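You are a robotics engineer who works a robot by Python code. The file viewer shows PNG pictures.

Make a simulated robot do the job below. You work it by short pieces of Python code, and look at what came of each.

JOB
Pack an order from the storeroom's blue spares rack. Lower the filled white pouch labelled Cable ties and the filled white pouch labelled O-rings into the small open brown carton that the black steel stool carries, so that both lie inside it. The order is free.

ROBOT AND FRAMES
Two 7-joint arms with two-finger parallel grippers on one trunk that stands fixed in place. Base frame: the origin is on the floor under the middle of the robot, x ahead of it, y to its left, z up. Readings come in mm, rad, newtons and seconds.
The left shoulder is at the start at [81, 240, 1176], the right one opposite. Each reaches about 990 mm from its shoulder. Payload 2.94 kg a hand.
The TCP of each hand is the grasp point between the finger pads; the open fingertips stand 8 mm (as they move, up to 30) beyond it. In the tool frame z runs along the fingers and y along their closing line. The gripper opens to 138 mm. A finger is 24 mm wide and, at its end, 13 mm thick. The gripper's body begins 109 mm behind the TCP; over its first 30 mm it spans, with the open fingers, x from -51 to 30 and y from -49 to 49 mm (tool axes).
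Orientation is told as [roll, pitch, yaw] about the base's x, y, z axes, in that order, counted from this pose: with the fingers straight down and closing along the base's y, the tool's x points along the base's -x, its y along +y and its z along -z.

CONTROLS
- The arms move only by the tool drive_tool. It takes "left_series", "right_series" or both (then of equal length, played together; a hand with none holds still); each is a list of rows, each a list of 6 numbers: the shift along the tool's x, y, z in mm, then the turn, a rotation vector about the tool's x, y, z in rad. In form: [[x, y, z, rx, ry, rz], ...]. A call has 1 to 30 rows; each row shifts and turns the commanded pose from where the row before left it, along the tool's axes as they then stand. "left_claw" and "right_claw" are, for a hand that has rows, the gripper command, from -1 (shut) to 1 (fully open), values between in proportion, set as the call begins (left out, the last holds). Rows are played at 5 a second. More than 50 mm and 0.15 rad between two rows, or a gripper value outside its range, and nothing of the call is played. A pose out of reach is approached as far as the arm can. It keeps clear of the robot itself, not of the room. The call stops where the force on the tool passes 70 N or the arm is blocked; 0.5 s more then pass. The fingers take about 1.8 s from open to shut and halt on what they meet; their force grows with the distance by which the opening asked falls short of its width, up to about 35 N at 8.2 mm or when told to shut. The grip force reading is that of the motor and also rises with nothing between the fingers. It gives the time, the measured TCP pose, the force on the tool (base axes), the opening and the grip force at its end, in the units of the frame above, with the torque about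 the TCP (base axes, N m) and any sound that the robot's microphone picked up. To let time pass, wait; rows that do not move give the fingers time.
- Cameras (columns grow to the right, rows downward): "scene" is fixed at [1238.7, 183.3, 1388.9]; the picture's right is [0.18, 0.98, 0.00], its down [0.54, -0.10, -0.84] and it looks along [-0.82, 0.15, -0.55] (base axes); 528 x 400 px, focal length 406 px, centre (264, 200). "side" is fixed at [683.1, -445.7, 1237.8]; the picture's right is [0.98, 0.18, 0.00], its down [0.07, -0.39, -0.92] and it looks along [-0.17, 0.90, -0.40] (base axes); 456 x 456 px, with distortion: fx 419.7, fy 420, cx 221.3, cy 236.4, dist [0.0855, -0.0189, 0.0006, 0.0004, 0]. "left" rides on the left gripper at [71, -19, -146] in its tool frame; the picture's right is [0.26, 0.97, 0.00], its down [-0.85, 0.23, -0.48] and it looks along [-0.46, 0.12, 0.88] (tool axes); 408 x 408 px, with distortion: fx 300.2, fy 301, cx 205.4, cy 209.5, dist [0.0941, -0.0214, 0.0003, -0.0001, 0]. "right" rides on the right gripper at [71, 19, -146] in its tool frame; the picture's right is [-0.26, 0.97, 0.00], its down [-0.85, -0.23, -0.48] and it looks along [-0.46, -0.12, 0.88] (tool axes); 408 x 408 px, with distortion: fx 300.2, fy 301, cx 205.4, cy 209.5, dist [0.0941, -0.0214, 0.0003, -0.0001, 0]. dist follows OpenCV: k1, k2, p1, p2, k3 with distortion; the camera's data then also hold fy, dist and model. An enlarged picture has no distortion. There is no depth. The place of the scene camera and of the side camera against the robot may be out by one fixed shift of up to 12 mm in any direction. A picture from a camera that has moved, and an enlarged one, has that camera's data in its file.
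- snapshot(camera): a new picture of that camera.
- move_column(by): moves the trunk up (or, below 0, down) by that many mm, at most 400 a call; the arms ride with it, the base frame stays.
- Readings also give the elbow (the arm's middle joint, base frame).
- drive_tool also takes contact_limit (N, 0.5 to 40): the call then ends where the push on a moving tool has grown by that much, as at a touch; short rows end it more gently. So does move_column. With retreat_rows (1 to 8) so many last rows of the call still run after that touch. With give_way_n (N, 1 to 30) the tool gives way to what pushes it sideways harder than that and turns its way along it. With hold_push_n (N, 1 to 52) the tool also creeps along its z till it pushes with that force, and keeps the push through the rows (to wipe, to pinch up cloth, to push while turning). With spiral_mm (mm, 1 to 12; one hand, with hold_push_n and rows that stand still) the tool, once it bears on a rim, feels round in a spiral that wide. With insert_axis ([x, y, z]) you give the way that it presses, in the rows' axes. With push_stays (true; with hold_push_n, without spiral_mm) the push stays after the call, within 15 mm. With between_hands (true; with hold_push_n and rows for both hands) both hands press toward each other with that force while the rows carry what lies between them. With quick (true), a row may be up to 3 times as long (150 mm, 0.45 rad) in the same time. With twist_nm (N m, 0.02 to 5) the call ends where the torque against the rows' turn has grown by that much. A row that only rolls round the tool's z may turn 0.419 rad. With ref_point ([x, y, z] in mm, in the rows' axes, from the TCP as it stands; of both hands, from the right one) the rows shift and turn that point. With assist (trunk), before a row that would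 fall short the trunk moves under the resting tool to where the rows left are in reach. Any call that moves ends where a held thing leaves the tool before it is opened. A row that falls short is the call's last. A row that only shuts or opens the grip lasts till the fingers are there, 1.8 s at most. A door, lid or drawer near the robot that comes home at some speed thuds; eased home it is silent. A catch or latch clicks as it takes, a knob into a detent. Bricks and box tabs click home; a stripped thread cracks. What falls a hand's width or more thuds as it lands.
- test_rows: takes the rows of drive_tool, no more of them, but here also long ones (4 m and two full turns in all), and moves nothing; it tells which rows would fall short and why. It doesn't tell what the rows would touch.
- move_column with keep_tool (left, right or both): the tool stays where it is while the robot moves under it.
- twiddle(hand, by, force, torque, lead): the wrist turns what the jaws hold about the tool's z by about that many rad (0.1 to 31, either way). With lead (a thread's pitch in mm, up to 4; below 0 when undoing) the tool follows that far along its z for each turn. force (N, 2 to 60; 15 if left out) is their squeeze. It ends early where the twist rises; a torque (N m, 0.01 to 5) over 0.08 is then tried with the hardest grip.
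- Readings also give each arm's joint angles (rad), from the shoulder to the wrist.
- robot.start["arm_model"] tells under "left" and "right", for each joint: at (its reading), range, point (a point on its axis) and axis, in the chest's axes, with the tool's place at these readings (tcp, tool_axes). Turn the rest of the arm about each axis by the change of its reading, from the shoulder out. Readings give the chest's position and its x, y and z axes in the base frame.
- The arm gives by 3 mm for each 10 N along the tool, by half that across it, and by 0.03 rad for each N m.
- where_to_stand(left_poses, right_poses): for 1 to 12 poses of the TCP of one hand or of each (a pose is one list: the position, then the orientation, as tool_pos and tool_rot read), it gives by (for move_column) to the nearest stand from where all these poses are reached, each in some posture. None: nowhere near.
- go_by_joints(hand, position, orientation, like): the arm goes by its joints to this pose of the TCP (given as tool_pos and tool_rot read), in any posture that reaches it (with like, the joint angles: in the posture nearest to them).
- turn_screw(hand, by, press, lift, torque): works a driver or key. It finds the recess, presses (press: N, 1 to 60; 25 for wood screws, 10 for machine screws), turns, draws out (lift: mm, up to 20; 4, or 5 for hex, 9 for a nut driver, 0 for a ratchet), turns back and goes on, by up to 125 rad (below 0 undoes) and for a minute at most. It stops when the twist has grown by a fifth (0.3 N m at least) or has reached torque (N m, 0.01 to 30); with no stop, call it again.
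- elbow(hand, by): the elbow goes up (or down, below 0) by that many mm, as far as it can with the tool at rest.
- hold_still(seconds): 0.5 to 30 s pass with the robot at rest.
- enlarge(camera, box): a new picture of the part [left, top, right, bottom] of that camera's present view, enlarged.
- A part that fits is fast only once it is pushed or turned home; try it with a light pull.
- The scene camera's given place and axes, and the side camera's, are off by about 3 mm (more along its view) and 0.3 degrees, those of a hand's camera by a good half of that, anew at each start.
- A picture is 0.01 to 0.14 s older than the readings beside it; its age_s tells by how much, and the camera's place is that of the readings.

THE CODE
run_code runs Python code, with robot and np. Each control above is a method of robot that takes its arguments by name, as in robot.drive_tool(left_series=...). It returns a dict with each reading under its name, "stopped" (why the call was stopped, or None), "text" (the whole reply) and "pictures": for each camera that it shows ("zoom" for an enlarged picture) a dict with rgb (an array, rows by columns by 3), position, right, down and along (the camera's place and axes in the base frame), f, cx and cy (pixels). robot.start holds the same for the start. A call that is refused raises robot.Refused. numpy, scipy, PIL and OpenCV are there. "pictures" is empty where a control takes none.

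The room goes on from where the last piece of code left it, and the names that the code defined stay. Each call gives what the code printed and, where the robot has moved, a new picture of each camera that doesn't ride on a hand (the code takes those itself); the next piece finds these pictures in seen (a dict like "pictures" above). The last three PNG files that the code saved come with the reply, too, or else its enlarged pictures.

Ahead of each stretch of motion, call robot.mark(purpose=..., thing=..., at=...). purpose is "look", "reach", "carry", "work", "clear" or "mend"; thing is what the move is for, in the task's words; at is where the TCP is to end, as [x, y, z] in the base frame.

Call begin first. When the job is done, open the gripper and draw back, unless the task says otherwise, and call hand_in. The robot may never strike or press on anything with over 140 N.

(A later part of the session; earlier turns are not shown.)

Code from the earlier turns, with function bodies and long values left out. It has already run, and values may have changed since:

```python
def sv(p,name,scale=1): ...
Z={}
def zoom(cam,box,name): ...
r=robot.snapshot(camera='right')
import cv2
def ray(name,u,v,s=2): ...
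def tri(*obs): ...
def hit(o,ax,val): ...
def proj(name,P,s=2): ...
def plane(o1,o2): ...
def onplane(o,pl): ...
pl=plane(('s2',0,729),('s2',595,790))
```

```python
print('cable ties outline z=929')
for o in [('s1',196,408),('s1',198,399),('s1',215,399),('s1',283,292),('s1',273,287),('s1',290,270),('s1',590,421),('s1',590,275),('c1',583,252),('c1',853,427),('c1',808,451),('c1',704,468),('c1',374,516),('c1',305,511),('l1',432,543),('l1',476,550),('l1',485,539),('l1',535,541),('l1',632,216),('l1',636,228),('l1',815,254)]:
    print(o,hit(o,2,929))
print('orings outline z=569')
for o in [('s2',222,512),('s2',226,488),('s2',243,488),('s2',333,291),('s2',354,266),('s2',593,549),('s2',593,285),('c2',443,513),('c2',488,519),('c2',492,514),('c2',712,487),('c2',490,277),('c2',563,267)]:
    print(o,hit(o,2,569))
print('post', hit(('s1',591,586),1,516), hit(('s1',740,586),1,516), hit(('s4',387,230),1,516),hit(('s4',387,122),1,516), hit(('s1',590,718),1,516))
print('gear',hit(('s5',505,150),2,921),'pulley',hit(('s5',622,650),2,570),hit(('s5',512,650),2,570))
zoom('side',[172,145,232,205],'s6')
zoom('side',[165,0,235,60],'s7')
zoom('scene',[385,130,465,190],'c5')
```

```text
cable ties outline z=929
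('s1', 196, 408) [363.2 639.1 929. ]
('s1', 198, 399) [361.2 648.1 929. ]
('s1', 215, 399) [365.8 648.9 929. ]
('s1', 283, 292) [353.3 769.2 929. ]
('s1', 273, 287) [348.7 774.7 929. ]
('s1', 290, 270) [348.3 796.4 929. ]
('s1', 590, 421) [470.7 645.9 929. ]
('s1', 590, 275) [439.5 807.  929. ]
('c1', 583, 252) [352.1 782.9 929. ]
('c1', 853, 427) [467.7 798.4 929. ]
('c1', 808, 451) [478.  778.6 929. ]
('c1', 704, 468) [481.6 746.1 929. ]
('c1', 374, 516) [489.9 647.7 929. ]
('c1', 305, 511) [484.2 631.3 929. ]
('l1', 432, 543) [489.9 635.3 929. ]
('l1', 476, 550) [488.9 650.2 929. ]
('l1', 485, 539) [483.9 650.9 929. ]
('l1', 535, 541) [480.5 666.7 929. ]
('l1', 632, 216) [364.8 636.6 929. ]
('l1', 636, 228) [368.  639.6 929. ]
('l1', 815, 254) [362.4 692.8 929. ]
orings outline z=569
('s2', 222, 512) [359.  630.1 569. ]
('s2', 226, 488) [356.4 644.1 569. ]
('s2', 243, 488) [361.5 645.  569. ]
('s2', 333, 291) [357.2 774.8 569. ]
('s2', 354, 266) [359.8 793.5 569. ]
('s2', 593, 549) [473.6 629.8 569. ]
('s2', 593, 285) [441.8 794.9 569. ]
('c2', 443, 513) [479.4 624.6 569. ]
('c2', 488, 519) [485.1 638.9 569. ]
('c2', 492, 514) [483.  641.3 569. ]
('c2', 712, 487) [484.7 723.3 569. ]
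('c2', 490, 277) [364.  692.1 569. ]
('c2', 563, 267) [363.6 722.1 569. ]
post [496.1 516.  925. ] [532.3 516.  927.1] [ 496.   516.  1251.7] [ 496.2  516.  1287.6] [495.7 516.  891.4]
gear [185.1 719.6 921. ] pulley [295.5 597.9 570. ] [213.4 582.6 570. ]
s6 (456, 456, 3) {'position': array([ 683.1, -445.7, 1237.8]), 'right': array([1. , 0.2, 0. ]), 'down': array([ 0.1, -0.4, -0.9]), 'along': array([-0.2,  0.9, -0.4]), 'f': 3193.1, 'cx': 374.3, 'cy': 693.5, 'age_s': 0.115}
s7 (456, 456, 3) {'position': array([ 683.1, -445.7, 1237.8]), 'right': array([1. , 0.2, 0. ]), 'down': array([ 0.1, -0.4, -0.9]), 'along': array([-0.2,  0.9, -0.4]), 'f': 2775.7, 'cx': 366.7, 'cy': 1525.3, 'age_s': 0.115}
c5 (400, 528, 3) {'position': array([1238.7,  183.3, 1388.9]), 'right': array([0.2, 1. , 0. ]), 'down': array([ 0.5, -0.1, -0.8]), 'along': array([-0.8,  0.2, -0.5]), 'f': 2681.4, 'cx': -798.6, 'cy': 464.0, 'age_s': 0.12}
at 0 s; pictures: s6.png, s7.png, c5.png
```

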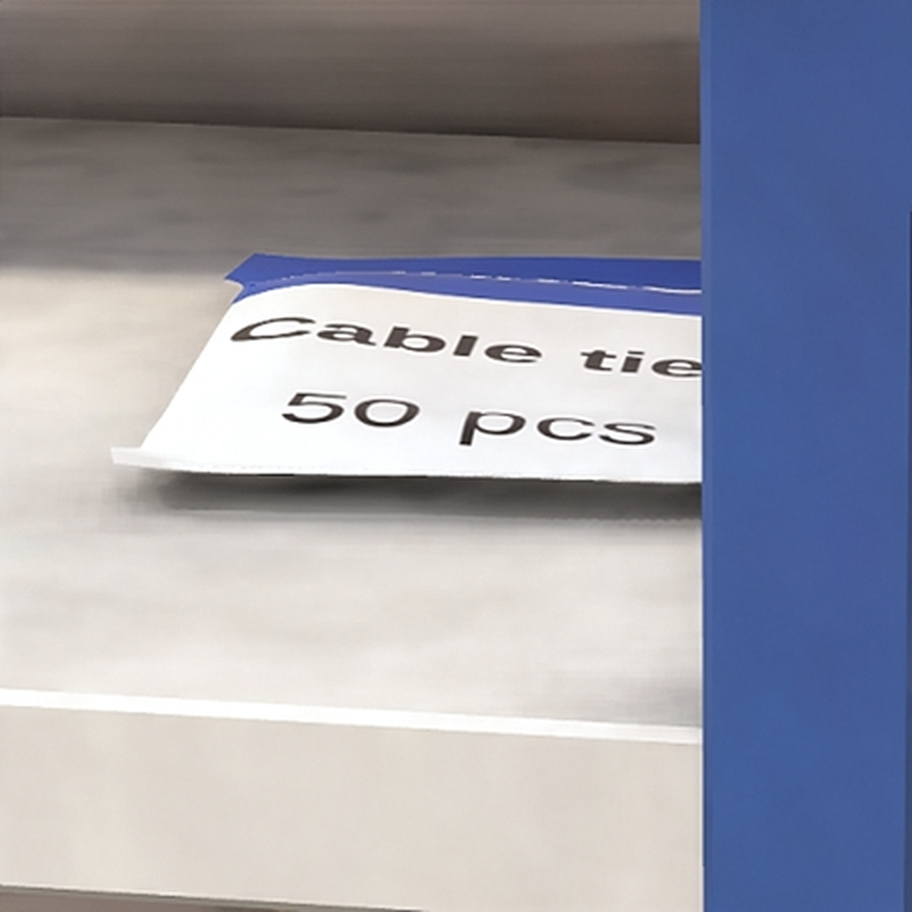

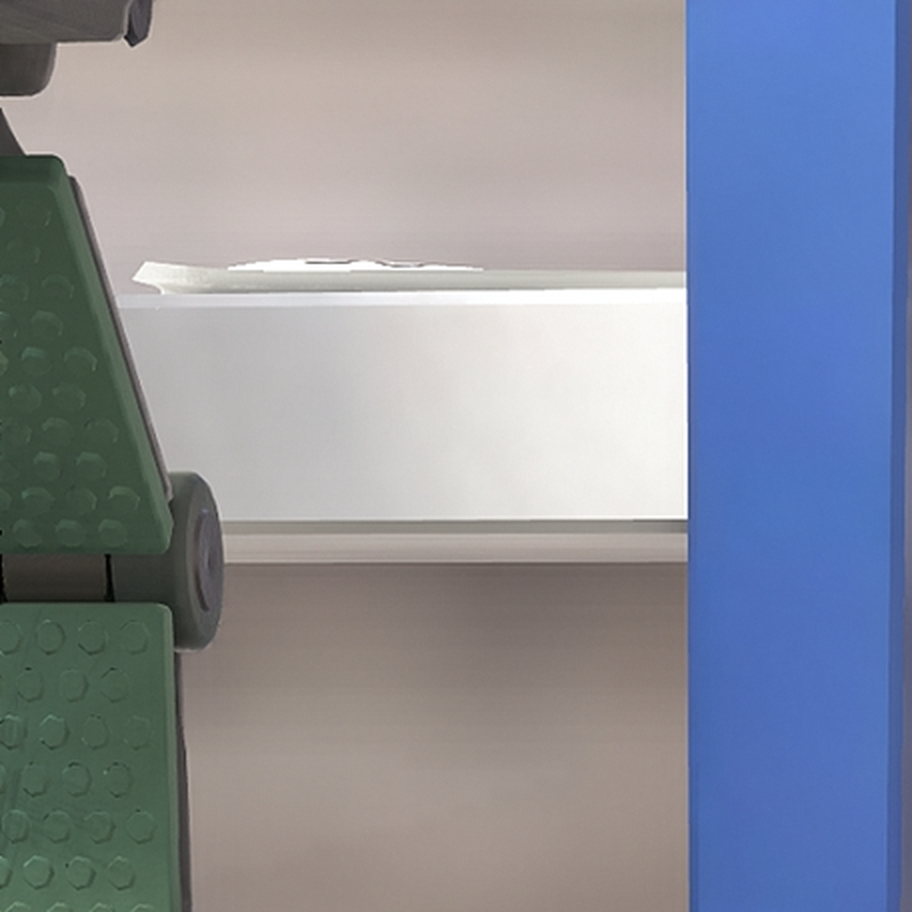

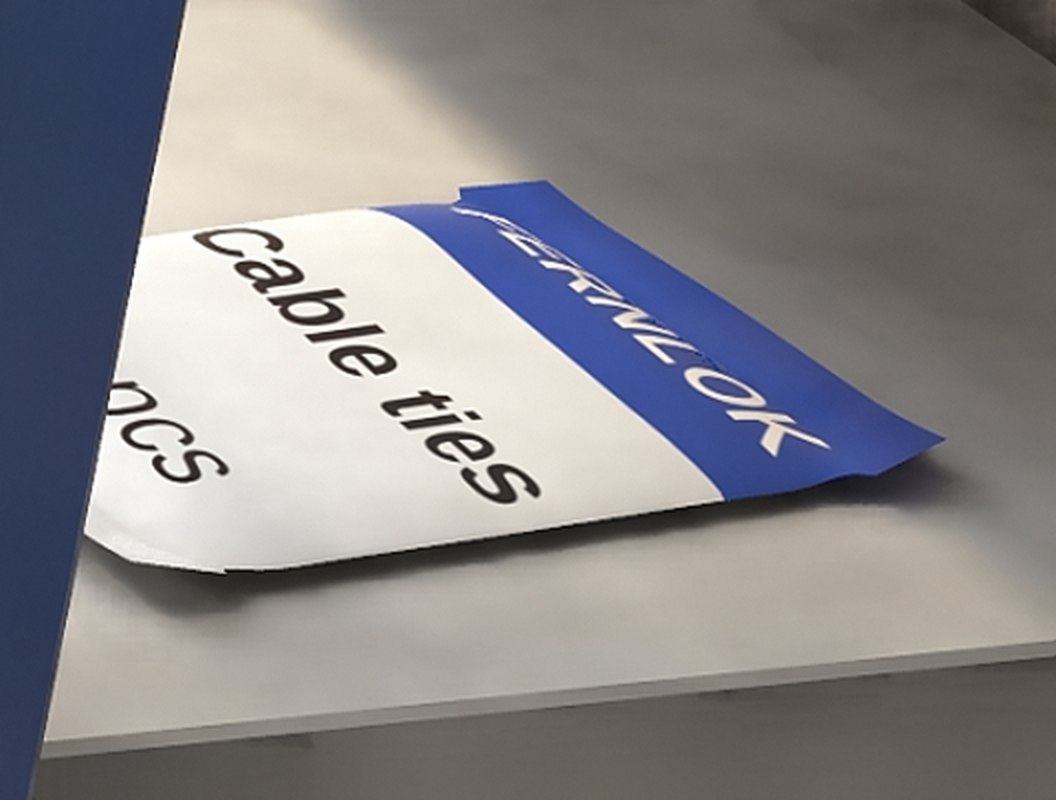

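```python
from scipy.spatial.transform import Rotation as Ro, Slerp
R0=np.diag([-1.,1,-1])
def Rhp(h,p):
    h=np.radians(h);p=np.radians(p)
    z=np.array([np.cos(p)*np.cos(h),np.cos(p)*np.sin(h),-np.sin(p)]);y=np.array([-np.sin(h),np.cos(h),0])
    return np.column_stack([np.cross(y,z),y,z])
def rpy2R(r): return Ro.from_euler('xyz',r).as_matrix()@R0
def R2rpy(R): return Ro.from_matrix(R@R0.T).as_euler('xyz')
def pose(r,h='left'): return np.array(r[h+'_tool_pos'],float),rpy2R(r[h+'_tool_rot'])
def torows(poses):
    out=[]
    for (p,R),(q,S) in zip(poses[:-1],poses[1:]):
        out.append([float(v) for v in np.r_[R.T@(np.array(q)-p),Ro.from_matrix(R.T@S).as_rotvec()]])
    return out
cur=robot.start
P0=pose(cur)
A=lambda *a:np.array(a,float)
way=[P0,(A(385,520,1010),Rhp(88,55)),(A(395,620,985),Rhp(88,55)),(A(425,665,945),Rhp(88,55)),(A(400,620,985),Rhp(88,55)),(A(390,380,1000),Rhp(85,55)),(A(600,200,820),Rhp(67,80)),(A(620,195,650),Rhp(67,82)),(A(600,200,780),Rhp(67,80)),(A(400,400,720),Rhp(88,55)),(A(385,520,650),Rhp(88,55)),(A(423,665,585),Rhp(88,55)),(A(390,380,660),Rhp(88,55)),(A(600,200,820),Rhp(67,80))]
print(robot.test_rows(left_series=torows(way))['text'])
zoom('scene',[235,0,335,85],'g1')
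zoom('scene',[25,0,175,110],'g2')
zoom('side',[70,0,210,140],'g3')
```

```text
left hand would fall short: row 5, 6, 7, 8, 9, 10, 11, 12 (row 5: the arm would meet the robot's body; short by 65.0 mm and 0.017 rad; another posture of the arm reaches the last pose; with assist the robot looks for a place from which the rows are in reach)
g1 (400, 528, 3) {'position': array([1238.7,  183.3, 1388.9]), 'right': array([0.2, 1. , 0. ]), 'down': array([ 0.5, -0.1, -0.8]), 'along': array([-0.8,  0.2, -0.5]), 'f': 1911.9, 'cx': 165.2, 'cy': 941.2, 'age_s': 0.12}
g2 (400, 528, 3) {'position': array([1238.7,  183.3, 1388.9]), 'right': array([0.2, 1. , 0. ]), 'down': array([ 0.5, -0.1, -0.8]), 'along': array([-0.8,  0.2, -0.5]), 'f': 1430.1, 'cx': 841.3, 'cy': 704.0, 'age_s': 0.12}
g3 (456, 456, 3) {'position': array([ 683.1, -445.7, 1237.8]), 'right': array([1. , 0.2, 0. ]), 'down': array([ 0.1, -0.4, -0.9]), 'along': array([-0.2,  0.9, -0.4]), 'f': 1385.4, 'cx': 492.6, 'cy': 761.2, 'age_s': 0.115}
at 0 s; pictures: scene, side, g1.png, g2.png, g3.png
```

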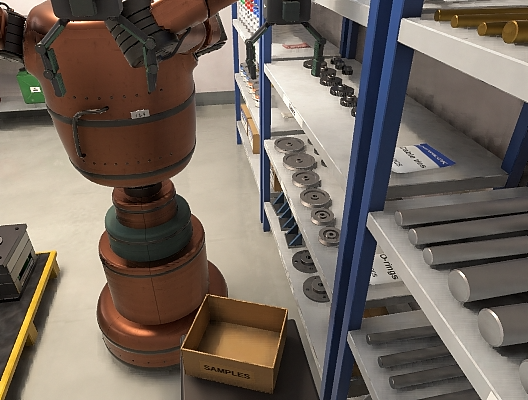

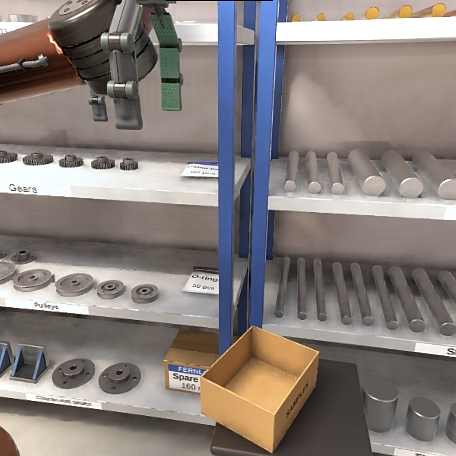

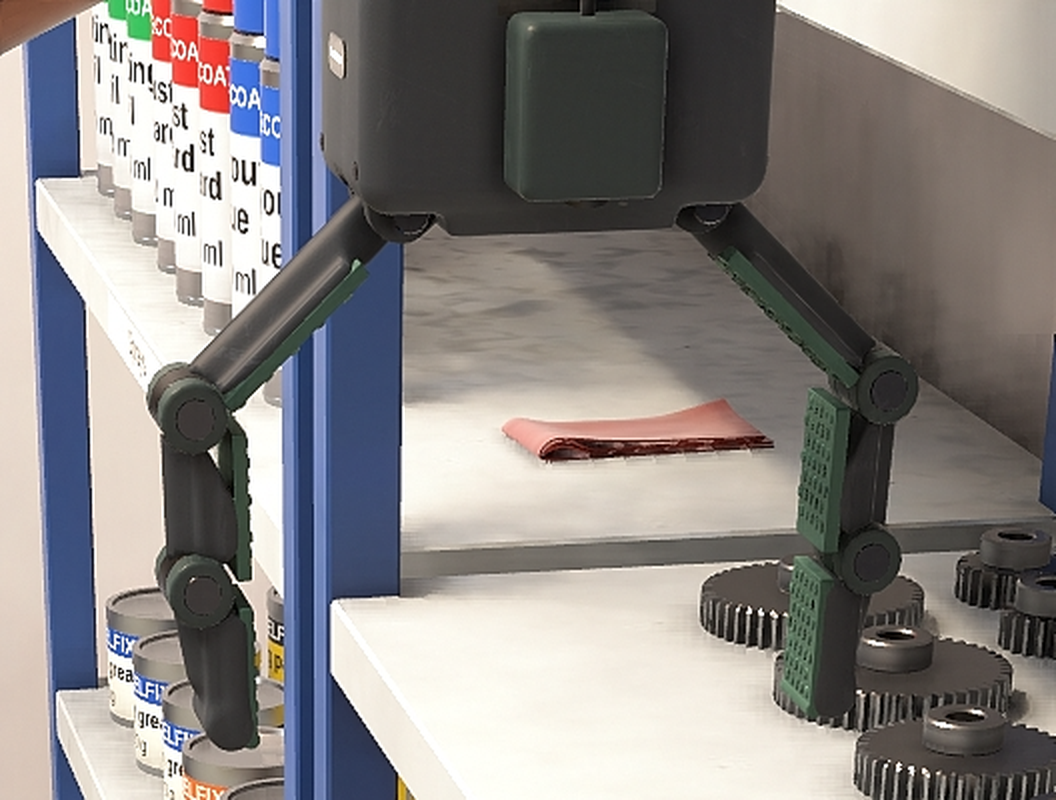

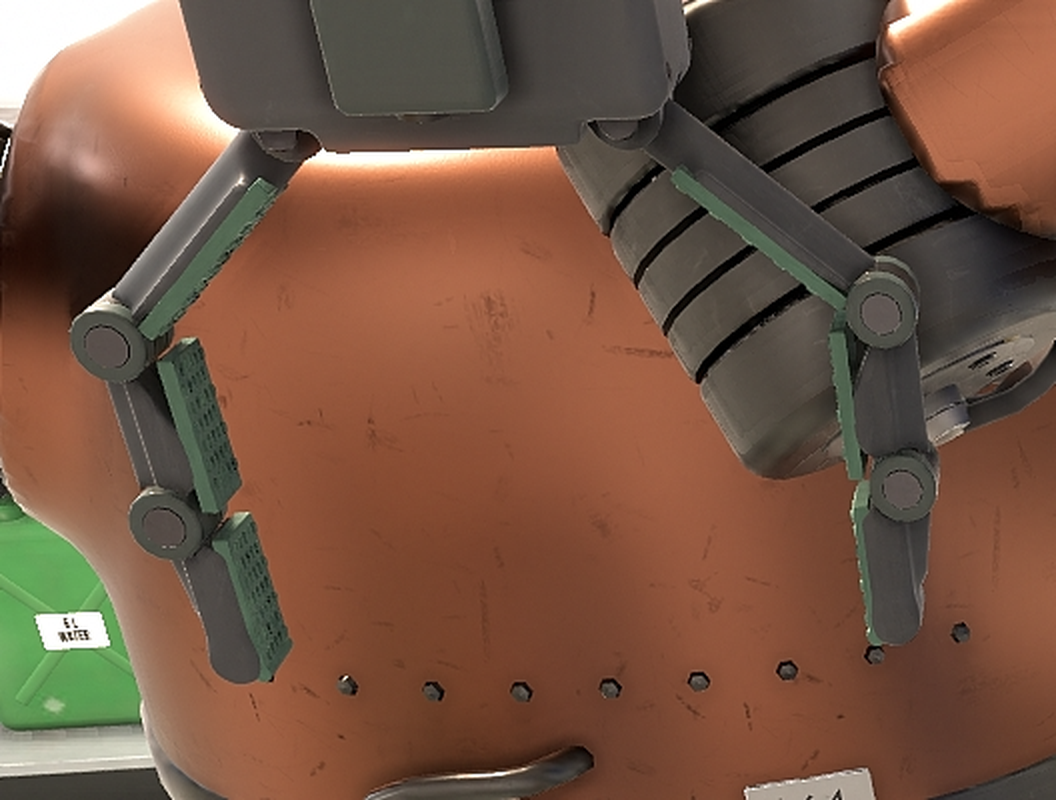

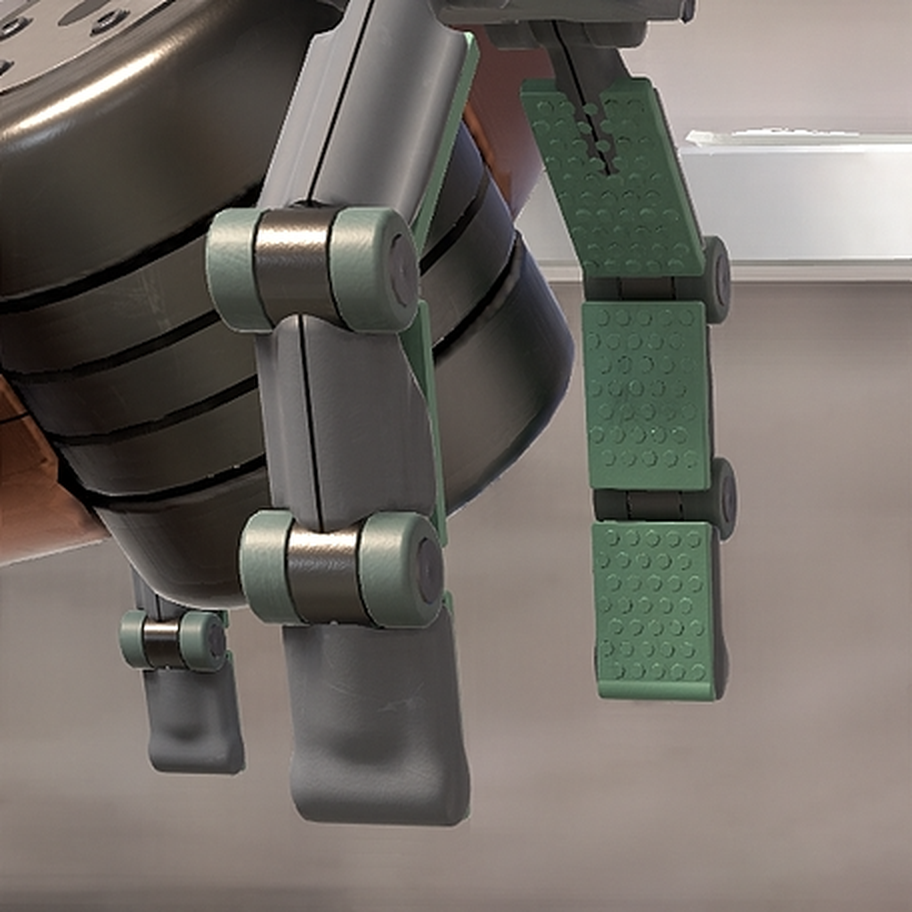

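```python
# finger geometry / fixed-camera check
pr,Rr=pose(cur,'right')
for n,a,b in [('R prox -y',('g2',106,346),('g3',403,272)),('R dist -y',('g2',163,527),('g3',429,568)),('R prox +y',('g2',880,313),('g3',722,278)),('R dist +y',('g2',901,490),('g3',729,499))]:
    x,e=tri(a,b);print(n,x-pr,e)
for o in [('g1',196,419),('g1',202,594),('g1',887,386),('g1',872,562),('g1',408,216),('g1',709,208),('g1',253,745),('g1',812,712),('g1',200,715),('g1',857,690)]:
    print(o,hit(o,0,303.3+16)-P0[0])
M=robot.start['arm_model']
def fk(q,r,h='left'):
    m=M[h];C=np.array(r['chest axes']).T;c=np.array(r['chest position'])
    R=np.eye(3);t=np.zeros(3);pts=[];axs=[]
    for i in range(7):
        p=np.array(m['point'][i]);a=np.array(m['axis'][i])
        pts.append(C@(R@p+t)+c);axs.append(C@R@a)
        Q=Ro.from_rotvec(a/np.linalg.norm(a)*(q[i]-m['at'][i])).as_matrix()
        t=R@(p-Q@p)+t;R=R@Q
    return C@(R@np.array(m['tcp'])+t)+c, C@R@np.array(m['tool_axes']).T, np.array(pts),np.array(axs)
p,R,pts,axs=fk(cur['left_joint angles'],cur);print(p,R,pts)
p,R,pts,axs=fk(cur['right_joint angles'],cur,'right');print(p,R,pts)
n=len(way)-1
for tgt in [A(450,-150,1168),A(420,-300,1168)]:
    rr=torows([(pr,Rr),(tgt,Rr)])+[[0]*6]*(n-1)
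    print(robot.test_rows(left_series=torows(way),right_series=rr)['text'])
```

```text
R prox -y [ 15.4 -90.2  73.3] [1.5 1.5]
R dist -y [ 15.5 -89.   33.6] [1.7 1.7]
R prox +y [15.2 77.4 74. ] [1.8 1.8]
R dist +y [15.4 76.4 33.6] [1.7 1.7]
('g1', 196, 419) [ 16.  -89.3  72.4]
('g1', 202, 594) [ 16.  -88.6  32.6]
('g1', 887, 386) [16.  77.5 73.4]
('g1', 872, 562) [16.  77.1 32.5]
('g1', 408, 216) [ 16.  -39.6 114.7]
('g1', 709, 208) [ 16.   31.3 114.2]
('g1', 253, 745) [ 16.  -76.8  -3.9]
('g1', 812, 712) [16.  64.4 -3.3]
('g1', 200, 715) [ 16.  -89.7   4. ]
('g1', 857, 690) [16.  75.7  1.5]
[ 301.9  411.5 1116.7] [[-1.  0. -0.]
 [ 0.  1.  0.]
 [ 0.  0. -1.]] [[  57.3  175.5 1149.8]
 [  80.5  240.7 1175.8]
 [ 182.3  195.5 1190.6]
 [ 428.9  115.9 1241. ]
 [ 428.1  219.1 1291.9]
 [ 302.2  411.4 1373.7]
 [ 302.1  411.4 1318.7]]
[ 507.7   49.8 1166.9] [[-1.  0. -0.]
 [ 0.  1.  0.]
 [ 0.  0. -1.]] [[  57.1 -174.4 1149.9]
 [  79.1 -238.6 1179.2]
 [ 176.  -259.4 1231.9]
 [ 408.2 -277.2 1356.3]
 [ 476.5 -190.  1387.5]
 [ 508.    49.2 1423.9]
 [ 508.    49.3 1368.9]]
left hand would fall short: row 5, 6, 7, 8, 9, 10, 11, 12 (row 5: the arm would meet the robot's body; short by 65.0 mm and 0.017 rad; another posture of the arm reaches the last pose; with assist the robot looks for a place from which the rows are in reach)
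right hand would fall short: row 1 (row 1: the arm would meet the other arm; short by 200.0 mm and 0.0 rad; another posture of the arm reaches the last pose; with assist the robot looks for a place from which the rows are in reach)
left hand would fall short: row 5, 6, 7, 8, 9, 10, 11, 12 (row 5: the arm would meet the robot's body; short by 65.0 mm and 0.017 rad; another posture of the arm reaches the last pose; with assist the robot looks for a place from which the rows are in reach)
at 0 s; pictures: scene, side
```

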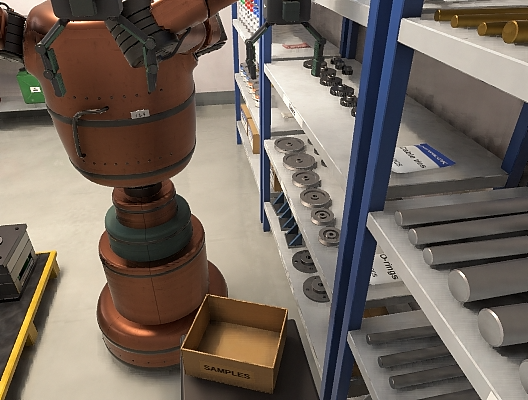

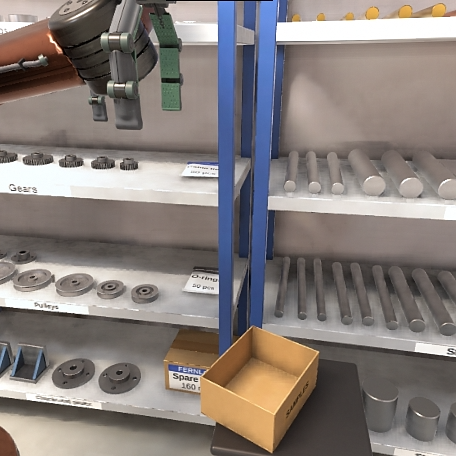

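```python
OFF=A(0,6,-3)
way=[P0,(A(385,540,1010),Rhp(88,58)),(A(392,630,985),Rhp(88,55)),(A(425,675,945),Rhp(88,55)),(A(392,630,975),Rhp(88,55)),(A(390,520,990),Rhp(88,62)),(A(400,390,1000),Rhp(88,78)),(A(500,300,960),Rhp(80,86)),(A(600,200,820),Rhp(67,90)),(A(620,195,670),Rhp(67,90)),(A(600,200,760),Rhp(67,85)),(A(420,400,740),Rhp(88,60)),(A(385,520,650),Rhp(88,55)),(A(423,675,585),Rhp(88,55)),(A(390,520,630),Rhp(88,55)),(A(400,390,700),Rhp(88,60)),(A(500,300,800),Rhp(80,80)),(A(600,200,820),Rhp(67,90))]
print(robot.test_rows(left_series=torows(way))['text'])
n=len(way)-1
rr=torows([(pr,Rr),(A(450,-300,1168),Rr)])+[[0]*6]*(n-1)
print(robot.test_rows(left_series=torows(way),right_series=rr)['text'])
lim=np.array(M['left']['range'])
def ik(q,p,R,r,it=30):
    q=np.array(q,float)
    for _ in range(it):
        t,S,pts,axs=fk(q,r)
        e=np.r_[(p-t)/300,Ro.from_matrix(R@S.T).as_rotvec()]
        J=np.vstack([np.cross(axs,t-pts).T/300,axs.T])
        dq=np.linalg.pinv(J)@e
        bad=((q+dq)<lim[:,0]+.03)|((q+dq)>lim[:,1]-.03)
        if bad.any():
            J[:,bad]=0;dq=np.linalg.pinv(J)@e
        q+=dq
        if np.linalg.norm(e)<1e-4:break
    return q
def dense(way,ds=20,da=0.06):
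    out=[way[0]];idx=[0]
    for (p,R),(q,S) in zip(way[:-1],way[1:]):
        w=Ro.from_matrix(R.T@S).as_rotvec();k=int(max(1,np.ceil(np.linalg.norm(q-p)/ds),np.ceil(np.linalg.norm(w)/da)))
        for i in range(1,k+1): out.append((p+(q-p)*i/k,R@Ro.from_rotvec(w*i/k).as_matrix()))
        idx.append(len(out)-1)
    return out,idx
def sim(way,r):
    D,idx=dense(way);q=r['left_joint angles']
    for i,(p,R) in enumerate(D):
        q=ik(q,p,R,r)
        if i in idx:
            pts=fk(q,r)[2];print(p,'elbow',pts[3],'wrist',pts[5],np.round(q,2).tolist())
sim(way,cur)
```

```text
left hand would fall short: row 7, 8, 9, 10, 11, 12, 13, 14 (row 7: joint 2, 6 at its end (1 is at the shoulder); short by 94.0 mm and 0.14 rad; another posture of the arm reaches the last pose; with assist the robot looks for a place from which the rows are in reach)
left hand would fall short: row 7, 8, 9, 10, 11, 12, 13, 14 (row 7: joint 2, 6 at its end (1 is at the shoulder); short by 94.0 mm and 0.14 rad; another posture of the arm reaches the last pose; with assist the robot looks for a place from which the rows are in reach)
[ 303.3  411.  1117. ] elbow [ 428.6  115.2 1240.8] wrist [ 303.3  411.  1374. ] [1.93, -0.03, 1.4, 2.16, -2.0, -1.93, -1.86]
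[ 385.  540. 1010.] elbow [ 412.1  101.2 1060.7] wrist [ 380.3  403.9 1227.9] [1.47, -0.21, 1.33, 2.14, -1.49, -1.53, -0.02]
[392. 630. 985.] elbow [ 429.2  172.5 1044.8] wrist [ 386.9  482.7 1195.5] [1.4, -0.03, 1.4, 2.0, -1.34, -1.44, -0.05]
[425. 675. 945.] elbow [ 428.1  204.6 1027.7] wrist [ 419.9  527.7 1155.5] [1.33, 0.04, 1.45, 1.82, -1.27, -1.36, 0.05]
[392. 630. 975.] elbow [ 426.6  170.3 1038.6] wrist [ 386.9  482.7 1185.5] [1.38, -0.04, 1.41, 2.0, -1.32, -1.43, -0.05]
[390. 520. 990.] elbow [ 407.    90.3 1060.1] wrist [ 385.8  399.4 1216.9] [1.48, -0.24, 1.36, 2.13, -1.48, -1.56, 0.01]
[ 400.  390. 1000.] elbow [ 384.    58.5 1043.9] wrist [ 398.1  336.6 1251.4] [1.43, -0.35, 1.13, 2.15, -1.54, -2.01, 0.12]
[500. 300. 960.] elbow [357.2  90.9 961.4] wrist [ 496.9  282.3 1216.4] [1.13, -0.31, 0.67, 1.9, -1.06, -2.38, 0.58]
[600. 200. 820.] elbow [ 150.1 -112.3 1172.1] wrist [239.7 166.4 964.7] [-0.45, -1.75, 0.27, 2.71, 1.31, 2.94, -5.32]
[620. 195. 670.] elbow [312.1 162.2 877.1] wrist [ 516.6  272.9 1150.3] [0.81, -0.16, 0.41, 2.2, 7.55, 2.94, 2.31]
[600. 200. 760.] elbow [327.  171.7 887.6] wrist [ 497.7  257.  1191.4] [0.85, -0.12, 0.34, 2.26, 7.55, 2.94, 2.31]
[420. 400. 740.] elbow [261.3 321.3 837.3] wrist [ 388.1  349.6 1171.7] [0.56, 0.23, 0.35, 2.55, 7.55, 2.94, 2.31]
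[385. 520. 650.] elbow [239.9 355.1 834.7] wrist [ 373.7  385.2 1166.1] [0.5, 0.3, 0.43, 2.55, 7.55, 2.94, 2.31]
[423. 675. 585.] elbow [238.4 358.5 835. ] wrist [ 378.3  428.2 1157.9] [0.5, 0.3, 0.55, 2.47, 7.55, 2.94, 2.31]
[390. 520. 630.] elbow [239.7 348.8 832.5] wrist [ 378.9  387.  1160.9] [0.5, 0.28, 0.43, 2.53, 7.55, 2.94, 2.31]
[400. 390. 700.] elbow [246.4 312.7 826.9] wrist [ 392.5  352.9 1152.1] [0.52, 0.19, 0.36, 2.53, 7.55, 2.94, 2.31]
[500. 300. 800.] elbow [310.7 232.5 863.6] wrist [ 418.3  329.3 1191.8] [0.74, 0.02, 0.43, 2.48, 7.55, 2.94, 2.31]
[600. 200. 820.] elbow [346.3 164.5 909.3] wrist [ 509.5  270.7 1210.6] [0.93, -0.13, 0.42, 2.22, 7.55, 2.94, 2.31]
at 0 s; pictures: scene, side
```

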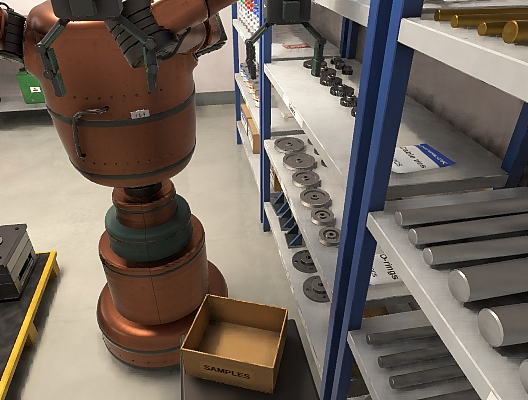

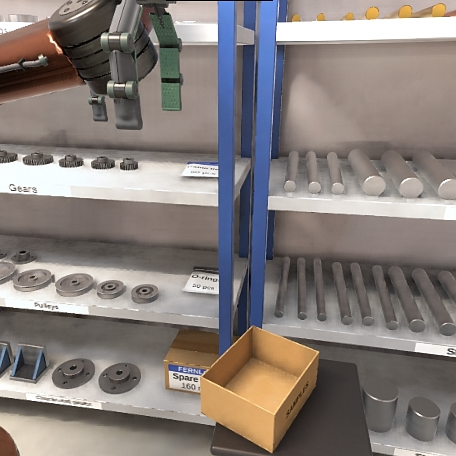

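```python
way=[P0,(A(385,540,1010),Rhp(88,58)),(A(392,630,985),Rhp(88,55)),(A(425,675,945),Rhp(88,55)),(A(392,630,970),Rhp(88,55)),(A(392,520,975),Rhp(88,60)),(A(405,385,975),Rhp(92,70)),(A(470,330,880),Rhp(85,70)),(A(570,250,780),Rhp(72,72)),(A(615,195,735),Rhp(67,80)),(A(620,195,670),Rhp(67,90)),(A(610,200,730),Rhp(67,85)),(A(440,380,730),Rhp(85,65)),(A(385,520,650),Rhp(88,55)),(A(423,675,585),Rhp(88,55)),(A(390,520,630),Rhp(88,55)),(A(400,385,690),Rhp(88,58)),(A(500,290,735),Rhp(80,65)),(A(615,195,735),Rhp(67,80)),(A(620,195,680),Rhp(67,85))]
print(robot.test_rows(left_series=torows(way))['text'])
sim(way,cur)
```

```text
left hand would fall short: row 6, 7, 8, 9, 10, 11, 12, 13, 14, 15 (row 6: joint 2, 6 at its end (1 is at the shoulder); short by 3.0 mm and 0.0 rad; another posture of the arm reaches the last pose; with assist the robot looks for a place from which the rows are in reach)
[ 303.3  411.  1117. ] elbow [ 428.6  115.2 1240.8] wrist [ 303.3  411.  1374. ] [1.93, -0.03, 1.4, 2.16, -2.0, -1.93, -1.86]
[ 385.  540. 1010.] elbow [ 412.1  101.2 1060.7] wrist [ 380.3  403.9 1227.9] [1.47, -0.21, 1.33, 2.14, -1.49, -1.53, -0.02]
[392. 630. 985.] elbow [ 429.2  172.5 1044.8] wrist [ 386.9  482.7 1195.5] [1.4, -0.03, 1.4, 2.0, -1.34, -1.44, -0.05]
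[425. 675. 945.] elbow [ 428.1  204.6 1027.7] wrist [ 419.9  527.7 1155.5] [1.33, 0.04, 1.45, 1.82, -1.27, -1.36, 0.05]
[392. 630. 970.] elbow [ 425.2  169.2 1035.5] wrist [ 386.9  482.7 1180.5] [1.37, -0.05, 1.42, 2.0, -1.31, -1.42, -0.04]
[392. 520. 975.] elbow [ 396.5   79.5 1045.4] wrist [ 387.5  391.6 1197.5] [1.45, -0.29, 1.37, 2.15, -1.46, -1.51, 0.04]
[405. 385. 975.] elbow [342.9  70.  959.1] wrist [ 407.5  294.8 1215.9] [1.12, -0.38, 0.8, 2.16, -1.44, -2.08, 0.35]
[470. 330. 880.] elbow [268.3  91.1 873.9] wrist [ 467.   248.3 1112.5] [0.74, -0.38, 0.43, 2.0, -1.06, -2.08, 0.76]
[570. 250. 780.] elbow [250.7 154.8 836.4] wrist [ 545.4  174.4 1024.4] [0.6, -0.19, 0.03, 1.71, -0.54, -2.08, 1.19]
[615. 195. 735.] elbow [272.6 130.6 858.2] wrist [597.5 153.9 988.1] [0.7, -0.25, 0.13, 1.48, -0.44, -1.95, 1.2]
[620. 195. 670.] elbow [279.1 144.3 857.6] wrist [620. 195. 927.] [0.71, -0.22, 0.25, 1.34, -0.28, -1.86, 1.19]
[610. 200. 730.] elbow [277.4 115.4 868. ] wrist [601.2 179.3 986. ] [0.74, -0.3, 0.28, 1.47, -0.47, -1.95, 1.1]
[440. 380. 730.] elbow [147.6 152.3 796.9] wrist [430.5 271.8 962.9] [0.29, -0.26, 0.2, 1.98, -0.76, -1.9, 1.06]
[385. 520. 650.] elbow [ 79.  216.  776.1] wrist [379.8 372.6 860.5] [0.08, -0.11, 0.32, 1.87, -0.67, -1.57, 1.14]
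[423. 675. 585.] elbow [131.1 325.9 788.6] wrist [417.8 527.6 795.5] [0.21, 0.18, 0.49, 1.41, -0.45, -1.31, 1.16]
[390. 520. 630.] elbow [ 79.3 215.7 776.1] wrist [384.8 372.6 840.5] [0.08, -0.11, 0.33, 1.81, -0.67, -1.52, 1.18]
[400. 385. 690.] elbow [ 86.8 133.6 793.3] wrist [395.2 248.9 907.9] [0.11, -0.32, 0.13, 1.96, -0.88, -1.72, 1.19]
[500. 290. 735.] elbow [174.5 108.9 819.3] wrist [481.1 183.  967.9] [0.39, -0.36, 0.11, 1.81, -0.85, -1.87, 1.14]
[615. 195. 735.] elbow [272.  103.4 870. ] wrist [597.5 153.9 988.1] [0.73, -0.33, 0.26, 1.46, -0.57, -1.9, 1.11]
[620. 195. 680.] elbow [273.2 114.5 865.5] wrist [611.2 174.3 936. ] [0.72, -0.31, 0.32, 1.35, -0.48, -1.81, 1.13]
at 0 s; pictures: scene, side
```

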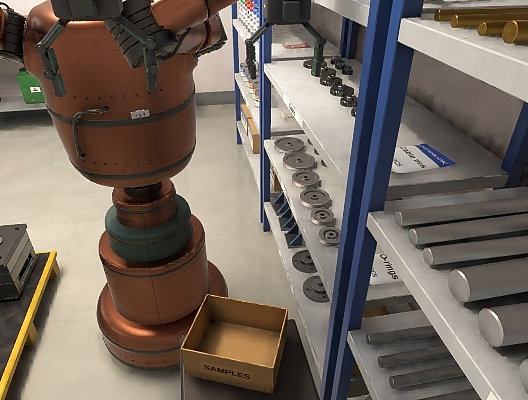

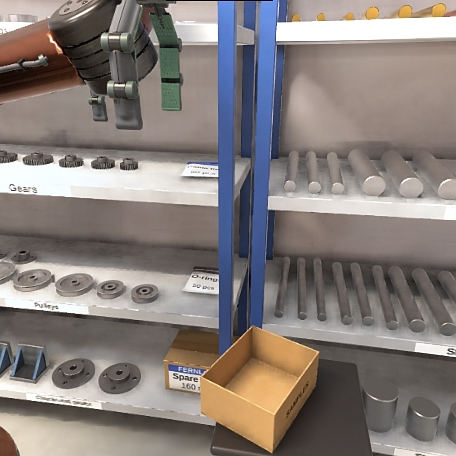

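```python
def ik0(q,p,R,r,it=30):
    q=np.array(q,float)
    for _ in range(it):
        t,S,pts,axs=fk(q,r)
        e=np.r_[(p-t)/300,Ro.from_matrix(R@S.T).as_rotvec()]
        J=np.vstack([np.cross(axs,t-pts).T/300,axs.T])
        if np.linalg.norm(e)<1e-4:break
        dq=np.linalg.pinv(J)@e;q+=dq/max(1,np.abs(dq).max()/.3)
    return q,J,np.linalg.norm(e)
def manifold(q,p,R,r,n=45,st=.12):
    q0,J,e=ik0(q,p,R,r,80);n0=np.linalg.svd(J)[2][-1]
    if n0[2]<0:n0=-n0
    out=[]
    for sg in(-1,1):
        q=q0.copy();d=n0*sg;L=[]
        for i in range(n):
            q,J,e=ik0(q+d*st,p,R,r);m=np.linalg.svd(J)[2][-1];d=m*np.sign(m@d);L.append(q)
        out=L[::-1]+[q0] if sg<0 else out+L
    return out
def marg(q): return np.minimum(q-lim[:,0],lim[:,1]-q).min()
def show(p,R,r,q=[1.3,-.2,1.2,2.1,-1.4,-1.6,0],k=4):
    print('---',p)
    for i,qq in enumerate(manifold(q,p,R,r)):
        if marg(qq)>0.02 and i%k==0:
            pts=fk(qq,r)[2];print(i,'elbow',pts[3],np.round(qq,2).tolist())
for p,R in [(A(425,675,945),Rhp(88,55)),(A(392,520,975),Rhp(88,55)),(A(395,385,975),Rhp(88,55)),(A(395,385,975),Rhp(88,63)),(A(470,330,860),Rhp(80,60)),(A(570,250,780),Rhp(72,65)),(A(620,195,680),Rhp(67,90)),(A(423,675,585),Rhp(88,55))]:
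    show(p,R,cur)
```

```text
--- [425. 675. 945.]
0 elbow [  86.6  605.4 1262.5] [-0.92, 1.88, 0.71, 2.09, 1.15, -1.46, 2.17]
4 elbow [  84.1  609.6 1250.7] [-0.56, 1.85, 0.39, 2.11, 1.14, -1.5, 2.16]
8 elbow [  77.2  620.3 1204.3] [-0.23, 1.72, 0.14, 2.12, 1.08, -1.63, 2.1]
12 elbow [  78.1  622.1 1107.2] [-0.04, 1.45, 0.13, 2.12, 0.9, -1.88, 1.95]
36 elbow [316.  337.1 881.9] [0.74, 0.28, 0.78, 1.87, -0.75, -1.97, 0.43]
40 elbow [364.6 278.5 918.5] [0.94, 0.15, 1.0, 1.84, -0.97, -1.77, 0.25]
44 elbow [405.8 229.8 976.5] [1.16, 0.06, 1.26, 1.83, -1.15, -1.54, 0.12]
48 elbow [ 435.3  196.7 1050.8] [1.41, 0.03, 1.53, 1.82, -1.31, -1.29, 0.02]
52 elbow [ 450.5  182.3 1135.1] [1.65, 0.07, 1.81, 1.81, -1.47, -1.03, -0.03]
56 elbow [ 449.8  188.  1221.4] [1.87, 0.16, 2.07, 1.81, -1.65, -0.76, -0.03]
60 elbow [ 435.1  210.3 1296.3] [2.06, 0.28, 2.29, 1.81, -1.88, -0.51, 0.05]
64 elbow [ 416.5  235.2 1344.7] [2.18, 0.39, 2.46, 1.83, -2.19, -0.32, 0.25]
--- [392. 520. 975.]
40 elbow [350.1 155.8 916.4] [0.98, -0.17, 0.83, 2.17, -1.26, -1.88, 0.19]
44 elbow [370.   95.9 976.3] [1.21, -0.3, 1.1, 2.17, -1.38, -1.62, 0.12]
48 elbow [ 382.5   54.7 1045.8] [1.46, -0.37, 1.4, 2.18, -1.47, -1.38, 0.08]
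52 elbow [ 388.3   31.4 1121.3] [1.73, -0.37, 1.71, 2.18, -1.56, -1.15, 0.06]
56 elbow [ 387.6   25.8 1202.1] [1.98, -0.3, 2.01, 2.17, -1.66, -0.9, 0.08]
60 elbow [ 379.5   39.5 1283.8] [2.2, -0.18, 2.29, 2.17, -1.8, -0.65, 0.14]
64 elbow [ 366.    67.5 1351.1] [2.36, -0.03, 2.51, 2.18, -2.02, -0.41, 0.31]
--- [395. 385. 975.]
--- [395. 385. 975.]
--- [470. 330. 860.]
--- [570. 250. 780.]
0 elbow [ 395.4  448.2 1146.1] [1.43, 0.94, -1.65, 2.02, 1.15, -1.56, 2.72]
4 elbow [ 374.1  460.3 1072.7] [1.18, 0.91, -1.34, 2.01, 1.02, -1.77, 2.62]
8 elbow [348.3 450.4 997.2] [0.95, 0.8, -1.06, 1.98, 0.85, -1.96, 2.48]
32 elbow [233.4 108.4 844.2] [0.59, -0.33, 0.11, 1.67, -0.81, -1.92, 1.1]
--- [620. 195. 680.]
0 elbow [ 422.2  400.2 1155.3] [1.53, 0.81, -1.92, 1.64, 1.54, -0.89, 2.32]
4 elbow [ 399.8  429.8 1095.7] [1.31, 0.85, -1.6, 1.64, 1.38, -1.11, 2.29]
8 elbow [ 373.9  438.4 1030.9] [1.09, 0.81, -1.28, 1.63, 1.22, -1.33, 2.23]
12 elbow [346. 424. 965.] [0.9, 0.7, -0.97, 1.61, 1.04, -1.54, 2.13]
16 elbow [319.1 385.6 906. ] [0.76, 0.53, -0.69, 1.58, 0.82, -1.72, 1.99]
20 elbow [297.7 328.3 864.1] [0.67, 0.33, -0.45, 1.53, 0.56, -1.86, 1.8]
24 elbow [284.4 262.8 844. ] [0.64, 0.13, -0.22, 1.47, 0.27, -1.93, 1.59]
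28 elbow [279.3 198.1 844.2] [0.66, -0.06, 0.01, 1.41, -0.02, -1.93, 1.37]
32 elbow [281.4 139.3 861. ] [0.72, -0.23, 0.27, 1.36, -0.31, -1.88, 1.17]
36 elbow [289.3  90.2 890.1] [0.83, -0.38, 0.57, 1.31, -0.57, -1.78, 1.0]
--- [423. 675. 585.]
0 elbow [ 250.8  575.5 1107.2] [1.02, 1.32, -2.06, 1.64, 0.68, -0.91, 2.79]
4 elbow [ 212.2  588.8 1080.5] [0.77, 1.35, -1.7, 1.64, 0.65, -1.02, 2.65]
8 elbow [ 175.2  593.7 1048.2] [0.52, 1.32, -1.33, 1.63, 0.59, -1.12, 2.51]
12 elbow [ 137.7  588.5 1006.8] [0.3, 1.23, -0.97, 1.61, 0.51, -1.22, 2.35]
16 elbow [102.3 567.4 954.1] [0.13, 1.07, -0.64, 1.57, 0.39, -1.32, 2.15]
20 elbow [ 77.9 525.7 895.9] [0.05, 0.86, -0.35, 1.53, 0.22, -1.4, 1.92]
24 elbow [ 73.2 467.1 843.9] [0.04, 0.63, -0.08, 1.49, 0.01, -1.43, 1.67]
28 elbow [ 89.9 400.3 807. ] [0.09, 0.4, 0.18, 1.45, -0.21, -1.4, 1.43]
32 elbow [124.9 334.7 789.5] [0.19, 0.2, 0.45, 1.41, -0.42, -1.33, 1.19]
36 elbow [172.7 278.2 791.6] [0.34, 0.04, 0.75, 1.39, -0.61, -1.21, 0.99]
40 elbow [226.6 236.1 811. ] [0.52, -0.06, 1.06, 1.37, -0.79, -1.08, 0.8]
44 elbow [281.6 210.7 843.8] [0.73, -0.11, 1.4, 1.35, -0.94, -0.92, 0.64]
48 elbow [333.9 202.7 887.2] [0.93, -0.09, 1.73, 1.33, -1.09, -0.75, 0.49]
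52 elbow [380.1 213.1 938.5] [1.13, -0.01, 2.06, 1.31, -1.23, -0.56, 0.35]
56 elbow [415.3 242.5 993.8] [1.29, 0.13, 2.38, 1.3, -1.4, -0.35, 0.23]
at 0 s; pictures: none, as the robot has not moved
```

```python
def best(p,R,r):
    b=(-9,None)
    for qq in manifold([1.0,-.2,.8,2.0,-1.2,-1.7,.4],p,R,r,n=14,st=.1):
        if marg(qq)>b[0]: b=(marg(qq),qq)
    return b
for dz in (0,100,180):
    r=dict(cur);r['chest position']=np.array(cur['chest position'])+[0,0,dz]
    print('dz',dz)
    for p,h in [(A(392,480,975),90),(A(400,395,975),90),(A(400,395,975),105),(A(430,385,900),90),(A(460,370,820),85),(A(520,320,780),78),(A(580,250,760),70),(A(615,195,740),67)]:
        print(p,h,[(pt,round(float(best(p,Rhp(h,pt),r)[0]),2)) for pt in (55,63,70,78,86)])
```

```text
dz 0
[392. 480. 975.] 90 [(55, 0.12), (63, 0.13), (70, 0.16), (78, 0.25), (86, 0.37)]
[400. 395. 975.] 90 [(55, -0.01), (63, -0.02), (70, -0.01), (78, 0.02), (86, 0.11)]
[400. 395. 975.] 105 [(55, -0.01), (63, 0.0), (70, 0.0), (78, 0.03), (86, 0.12)]
[430. 385. 900.] 90 [(55, 0.0), (63, -0.02), (70, -0.02), (78, -0.02), (86, 0.05)]
[460. 370. 820.] 85 [(55, 0.06), (63, 0.04), (70, -0.01), (78, -0.02), (86, -0.02)]
[520. 320. 780.] 78 [(55, 0.12), (63, 0.09), (70, 0.05), (78, 0.02), (86, -0.01)]
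[580. 250. 760.] 70 [(55, 0.14), (63, 0.11), (70, 0.08), (78, 0.05), (86, 0.02)]
[615. 195. 740.] 67 [(55, 0.16), (63, 0.13), (70, 0.11), (78, 0.08), (86, 0.06)]
dz 100
[392. 480. 975.] 90 [(55, 0.11), (63, 0.1), (70, 0.1), (78, 0.2), (86, 0.33)]
[400. 395. 975.] 90 [(55, 0.01), (63, -0.02), (70, -0.03), (78, -0.02), (86, 0.05)]
[400. 395. 975.] 105 [(55, 0.0), (63, -0.02), (70, -0.03), (78, -0.02), (86, 0.07)]
[430. 385. 900.] 90 [(55, 0.08), (63, 0.03), (70, 0.01), (78, -0.01), (86, 0.0)]
[460. 370. 820.] 85 [(55, 0.16), (63, 0.13), (70, 0.1), (78, 0.06), (86, 0.03)]
[520. 320. 780.] 78 [(55, 0.24), (63, 0.21), (70, 0.18), (78, 0.13), (86, 0.09)]
[580. 250. 760.] 70 [(55, 0.28), (63, 0.25), (70, 0.22), (78, 0.19), (86, 0.15)]
[615. 195. 740.] 67 [(55, 0.26), (63, 0.27), (70, 0.27), (78, 0.25), (86, 0.21)]
dz 180
[392. 480. 975.] 90 [(55, 0.15), (63, 0.11), (70, 0.1), (78, 0.16), (86, 0.29)]
[400. 395. 975.] 90 [(55, 0.07), (63, 0.05), (70, -0.0), (78, -0.01), (86, 0.02)]
[400. 395. 975.] 105 [(55, 0.04), (63, 0.01), (70, -0.01), (78, -0.02), (86, 0.03)]
[430. 385. 900.] 90 [(55, 0.15), (63, 0.12), (70, 0.09), (78, 0.04), (86, 0.02)]
[460. 370. 820.] 85 [(55, 0.27), (63, 0.25), (70, 0.22), (78, 0.17), (86, 0.13)]
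[520. 320. 780.] 78 [(55, 0.32), (63, 0.32), (70, 0.29), (78, 0.26), (86, 0.23)]
[580. 250. 760.] 70 [(55, 0.3), (63, 0.31), (70, 0.33), (78, 0.34), (86, 0.31)]
[615. 195. 740.] 67 [(55, 0.27), (63, 0.29), (70, 0.3), (78, 0.32), (86, 0.34)]
at 0 s; pictures: none, as the robot has not moved
```

```python
from scipy.interpolate import PchipInterpolator
def path(start,wps,ds=40,da=0.13,ease=True):
    # wps: (pos,R); smooth monotone spline, eased at both ends
    W=[start]+list(wps);Rb=W[-1][1]
    V=np.array([np.r_[p,Ro.from_matrix(R@Rb.T).as_rotvec()] for p,R in W])
    d=np.diff(V,axis=0);t=np.r_[0,np.cumsum(np.maximum(np.linalg.norm(d[:,:3],axis=1)/ds,np.linalg.norm(d[:,3:],axis=1)/da)+1e-6)]
    f=PchipInterpolator(t,V);tt=np.linspace(0,t[-1],600);X=f(tt);d=np.diff(X,axis=0)
    s=np.r_[0,np.cumsum(np.maximum(np.linalg.norm(d[:,:3],axis=1)/ds,np.linalg.norm(d[:,3:],axis=1)/da))]
    n=1
    while True:
        w=np.array([min(1,.35+.35*i,.35+.35*(n-1-i)) if ease else 1 for i in range(n)])
        if w.sum()>=s[-1]:break
        n+=1
    X=f(np.interp(np.cumsum(w)/w.sum()*s[-1],s,tt))
    return [start]+[(x[:3],Ro.from_rotvec(x[3:]).as_matrix()@Rb) for x in X]
def rep(r):
    p,R=pose(r);z=R[:,2];y=R[:,1]
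    print('stopped',r['stopped'],'t',r['time'],'pos',p,'head %.1f pitch %.1f roll %.1f'%(np.degrees(np.arctan2(-y[0],y[1])),np.degrees(np.arctan2(-z[2],z[0]*y[1]-z[1]*y[0])),np.degrees(np.arcsin(y[2]))))
    print('F',r['left_force'],'M',r['left_moment'],'w',r['left_grip_width'],'gf',r['left_gripper_force'],'elbow',r['left_elbow'],'q',r['left_joint angles'],'chest',r['chest position'])
    for l in r['text'].split('\n'):
        if 'sound' in l.lower() or 'heard' in l.lower() or 'short' in l.lower(): print(l)
def go(wps,ds=40,da=0.13,ease=True,test=True,**kw):
    global cur
    rows=torows(path(pose(cur),wps,ds,da,ease))
    if test:
        t=robot.test_rows(left_series=rows)['text']
        print(len(rows),'rows;',t)
        if 'would fall short' in t: return None
    cur=robot.drive_tool(left_series=rows,**kw);rep(cur);return cur
def snap(cam,name,s=2):
    p=robot.snapshot(camera=cam)['pictures'][cam];Z[name]=p;sv(p,name+'.png',s);return p
T=A(378,560,1005)
robot.mark(purpose='reach',thing='pouch labelled Cable ties',at=T.tolist())
go([(T,Rhp(88,55))])
snap('left','l3');
```

```text
15 rows; every row is in reach
stopped None t 3.5 pos [ 376.9  561.3 1005.1] head 87.9 pitch 54.9 roll -0.0
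F [0.1, 0.3, 0.2] M [0.0, -0.02, -0.03] w 138.0 gf 0.0 elbow [416.7, 92.4, 1090.7] q [1.571, -0.215, 1.482, 2.154, -1.491, -1.339, -0.066] chest [38.1, 0.5, 1152.6]
at 4 s; pictures: scene, side, l3.png
```

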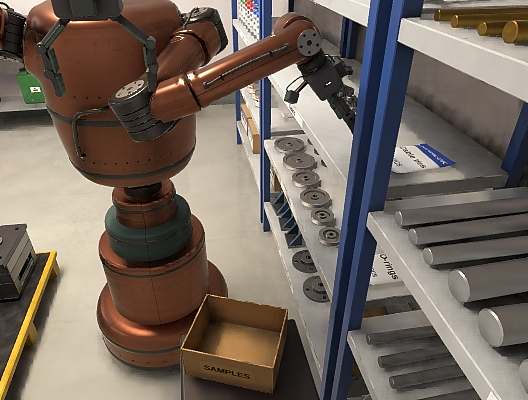

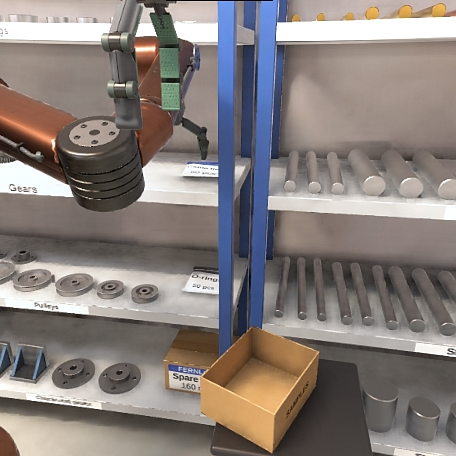

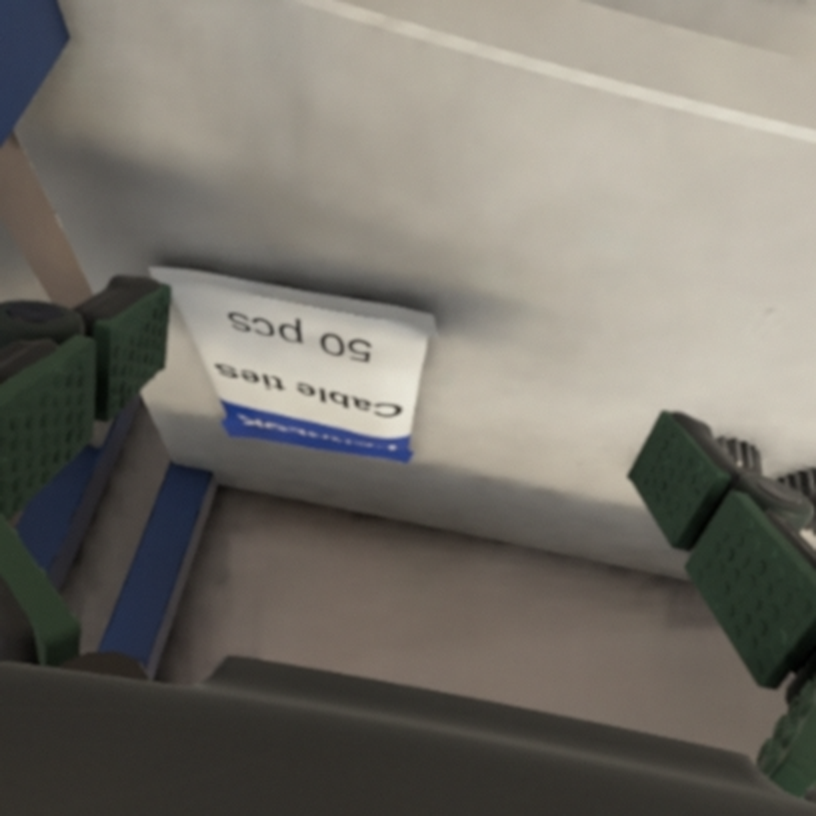

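```python
def zoom(cam,box,name):
    p=robot.enlarge(camera=cam,box=box)['pictures']['zoom']; Z[name]=p; sv(p,name+'.png',2)
zoom('left',[60,100,230,270],'l4')
zoom('scene',[230,0,400,140],'w1')
zoom('side',[95,25,250,180],'w2')
```

```text
at 4 s; pictures: l4.png, w1.png, w2.png
```

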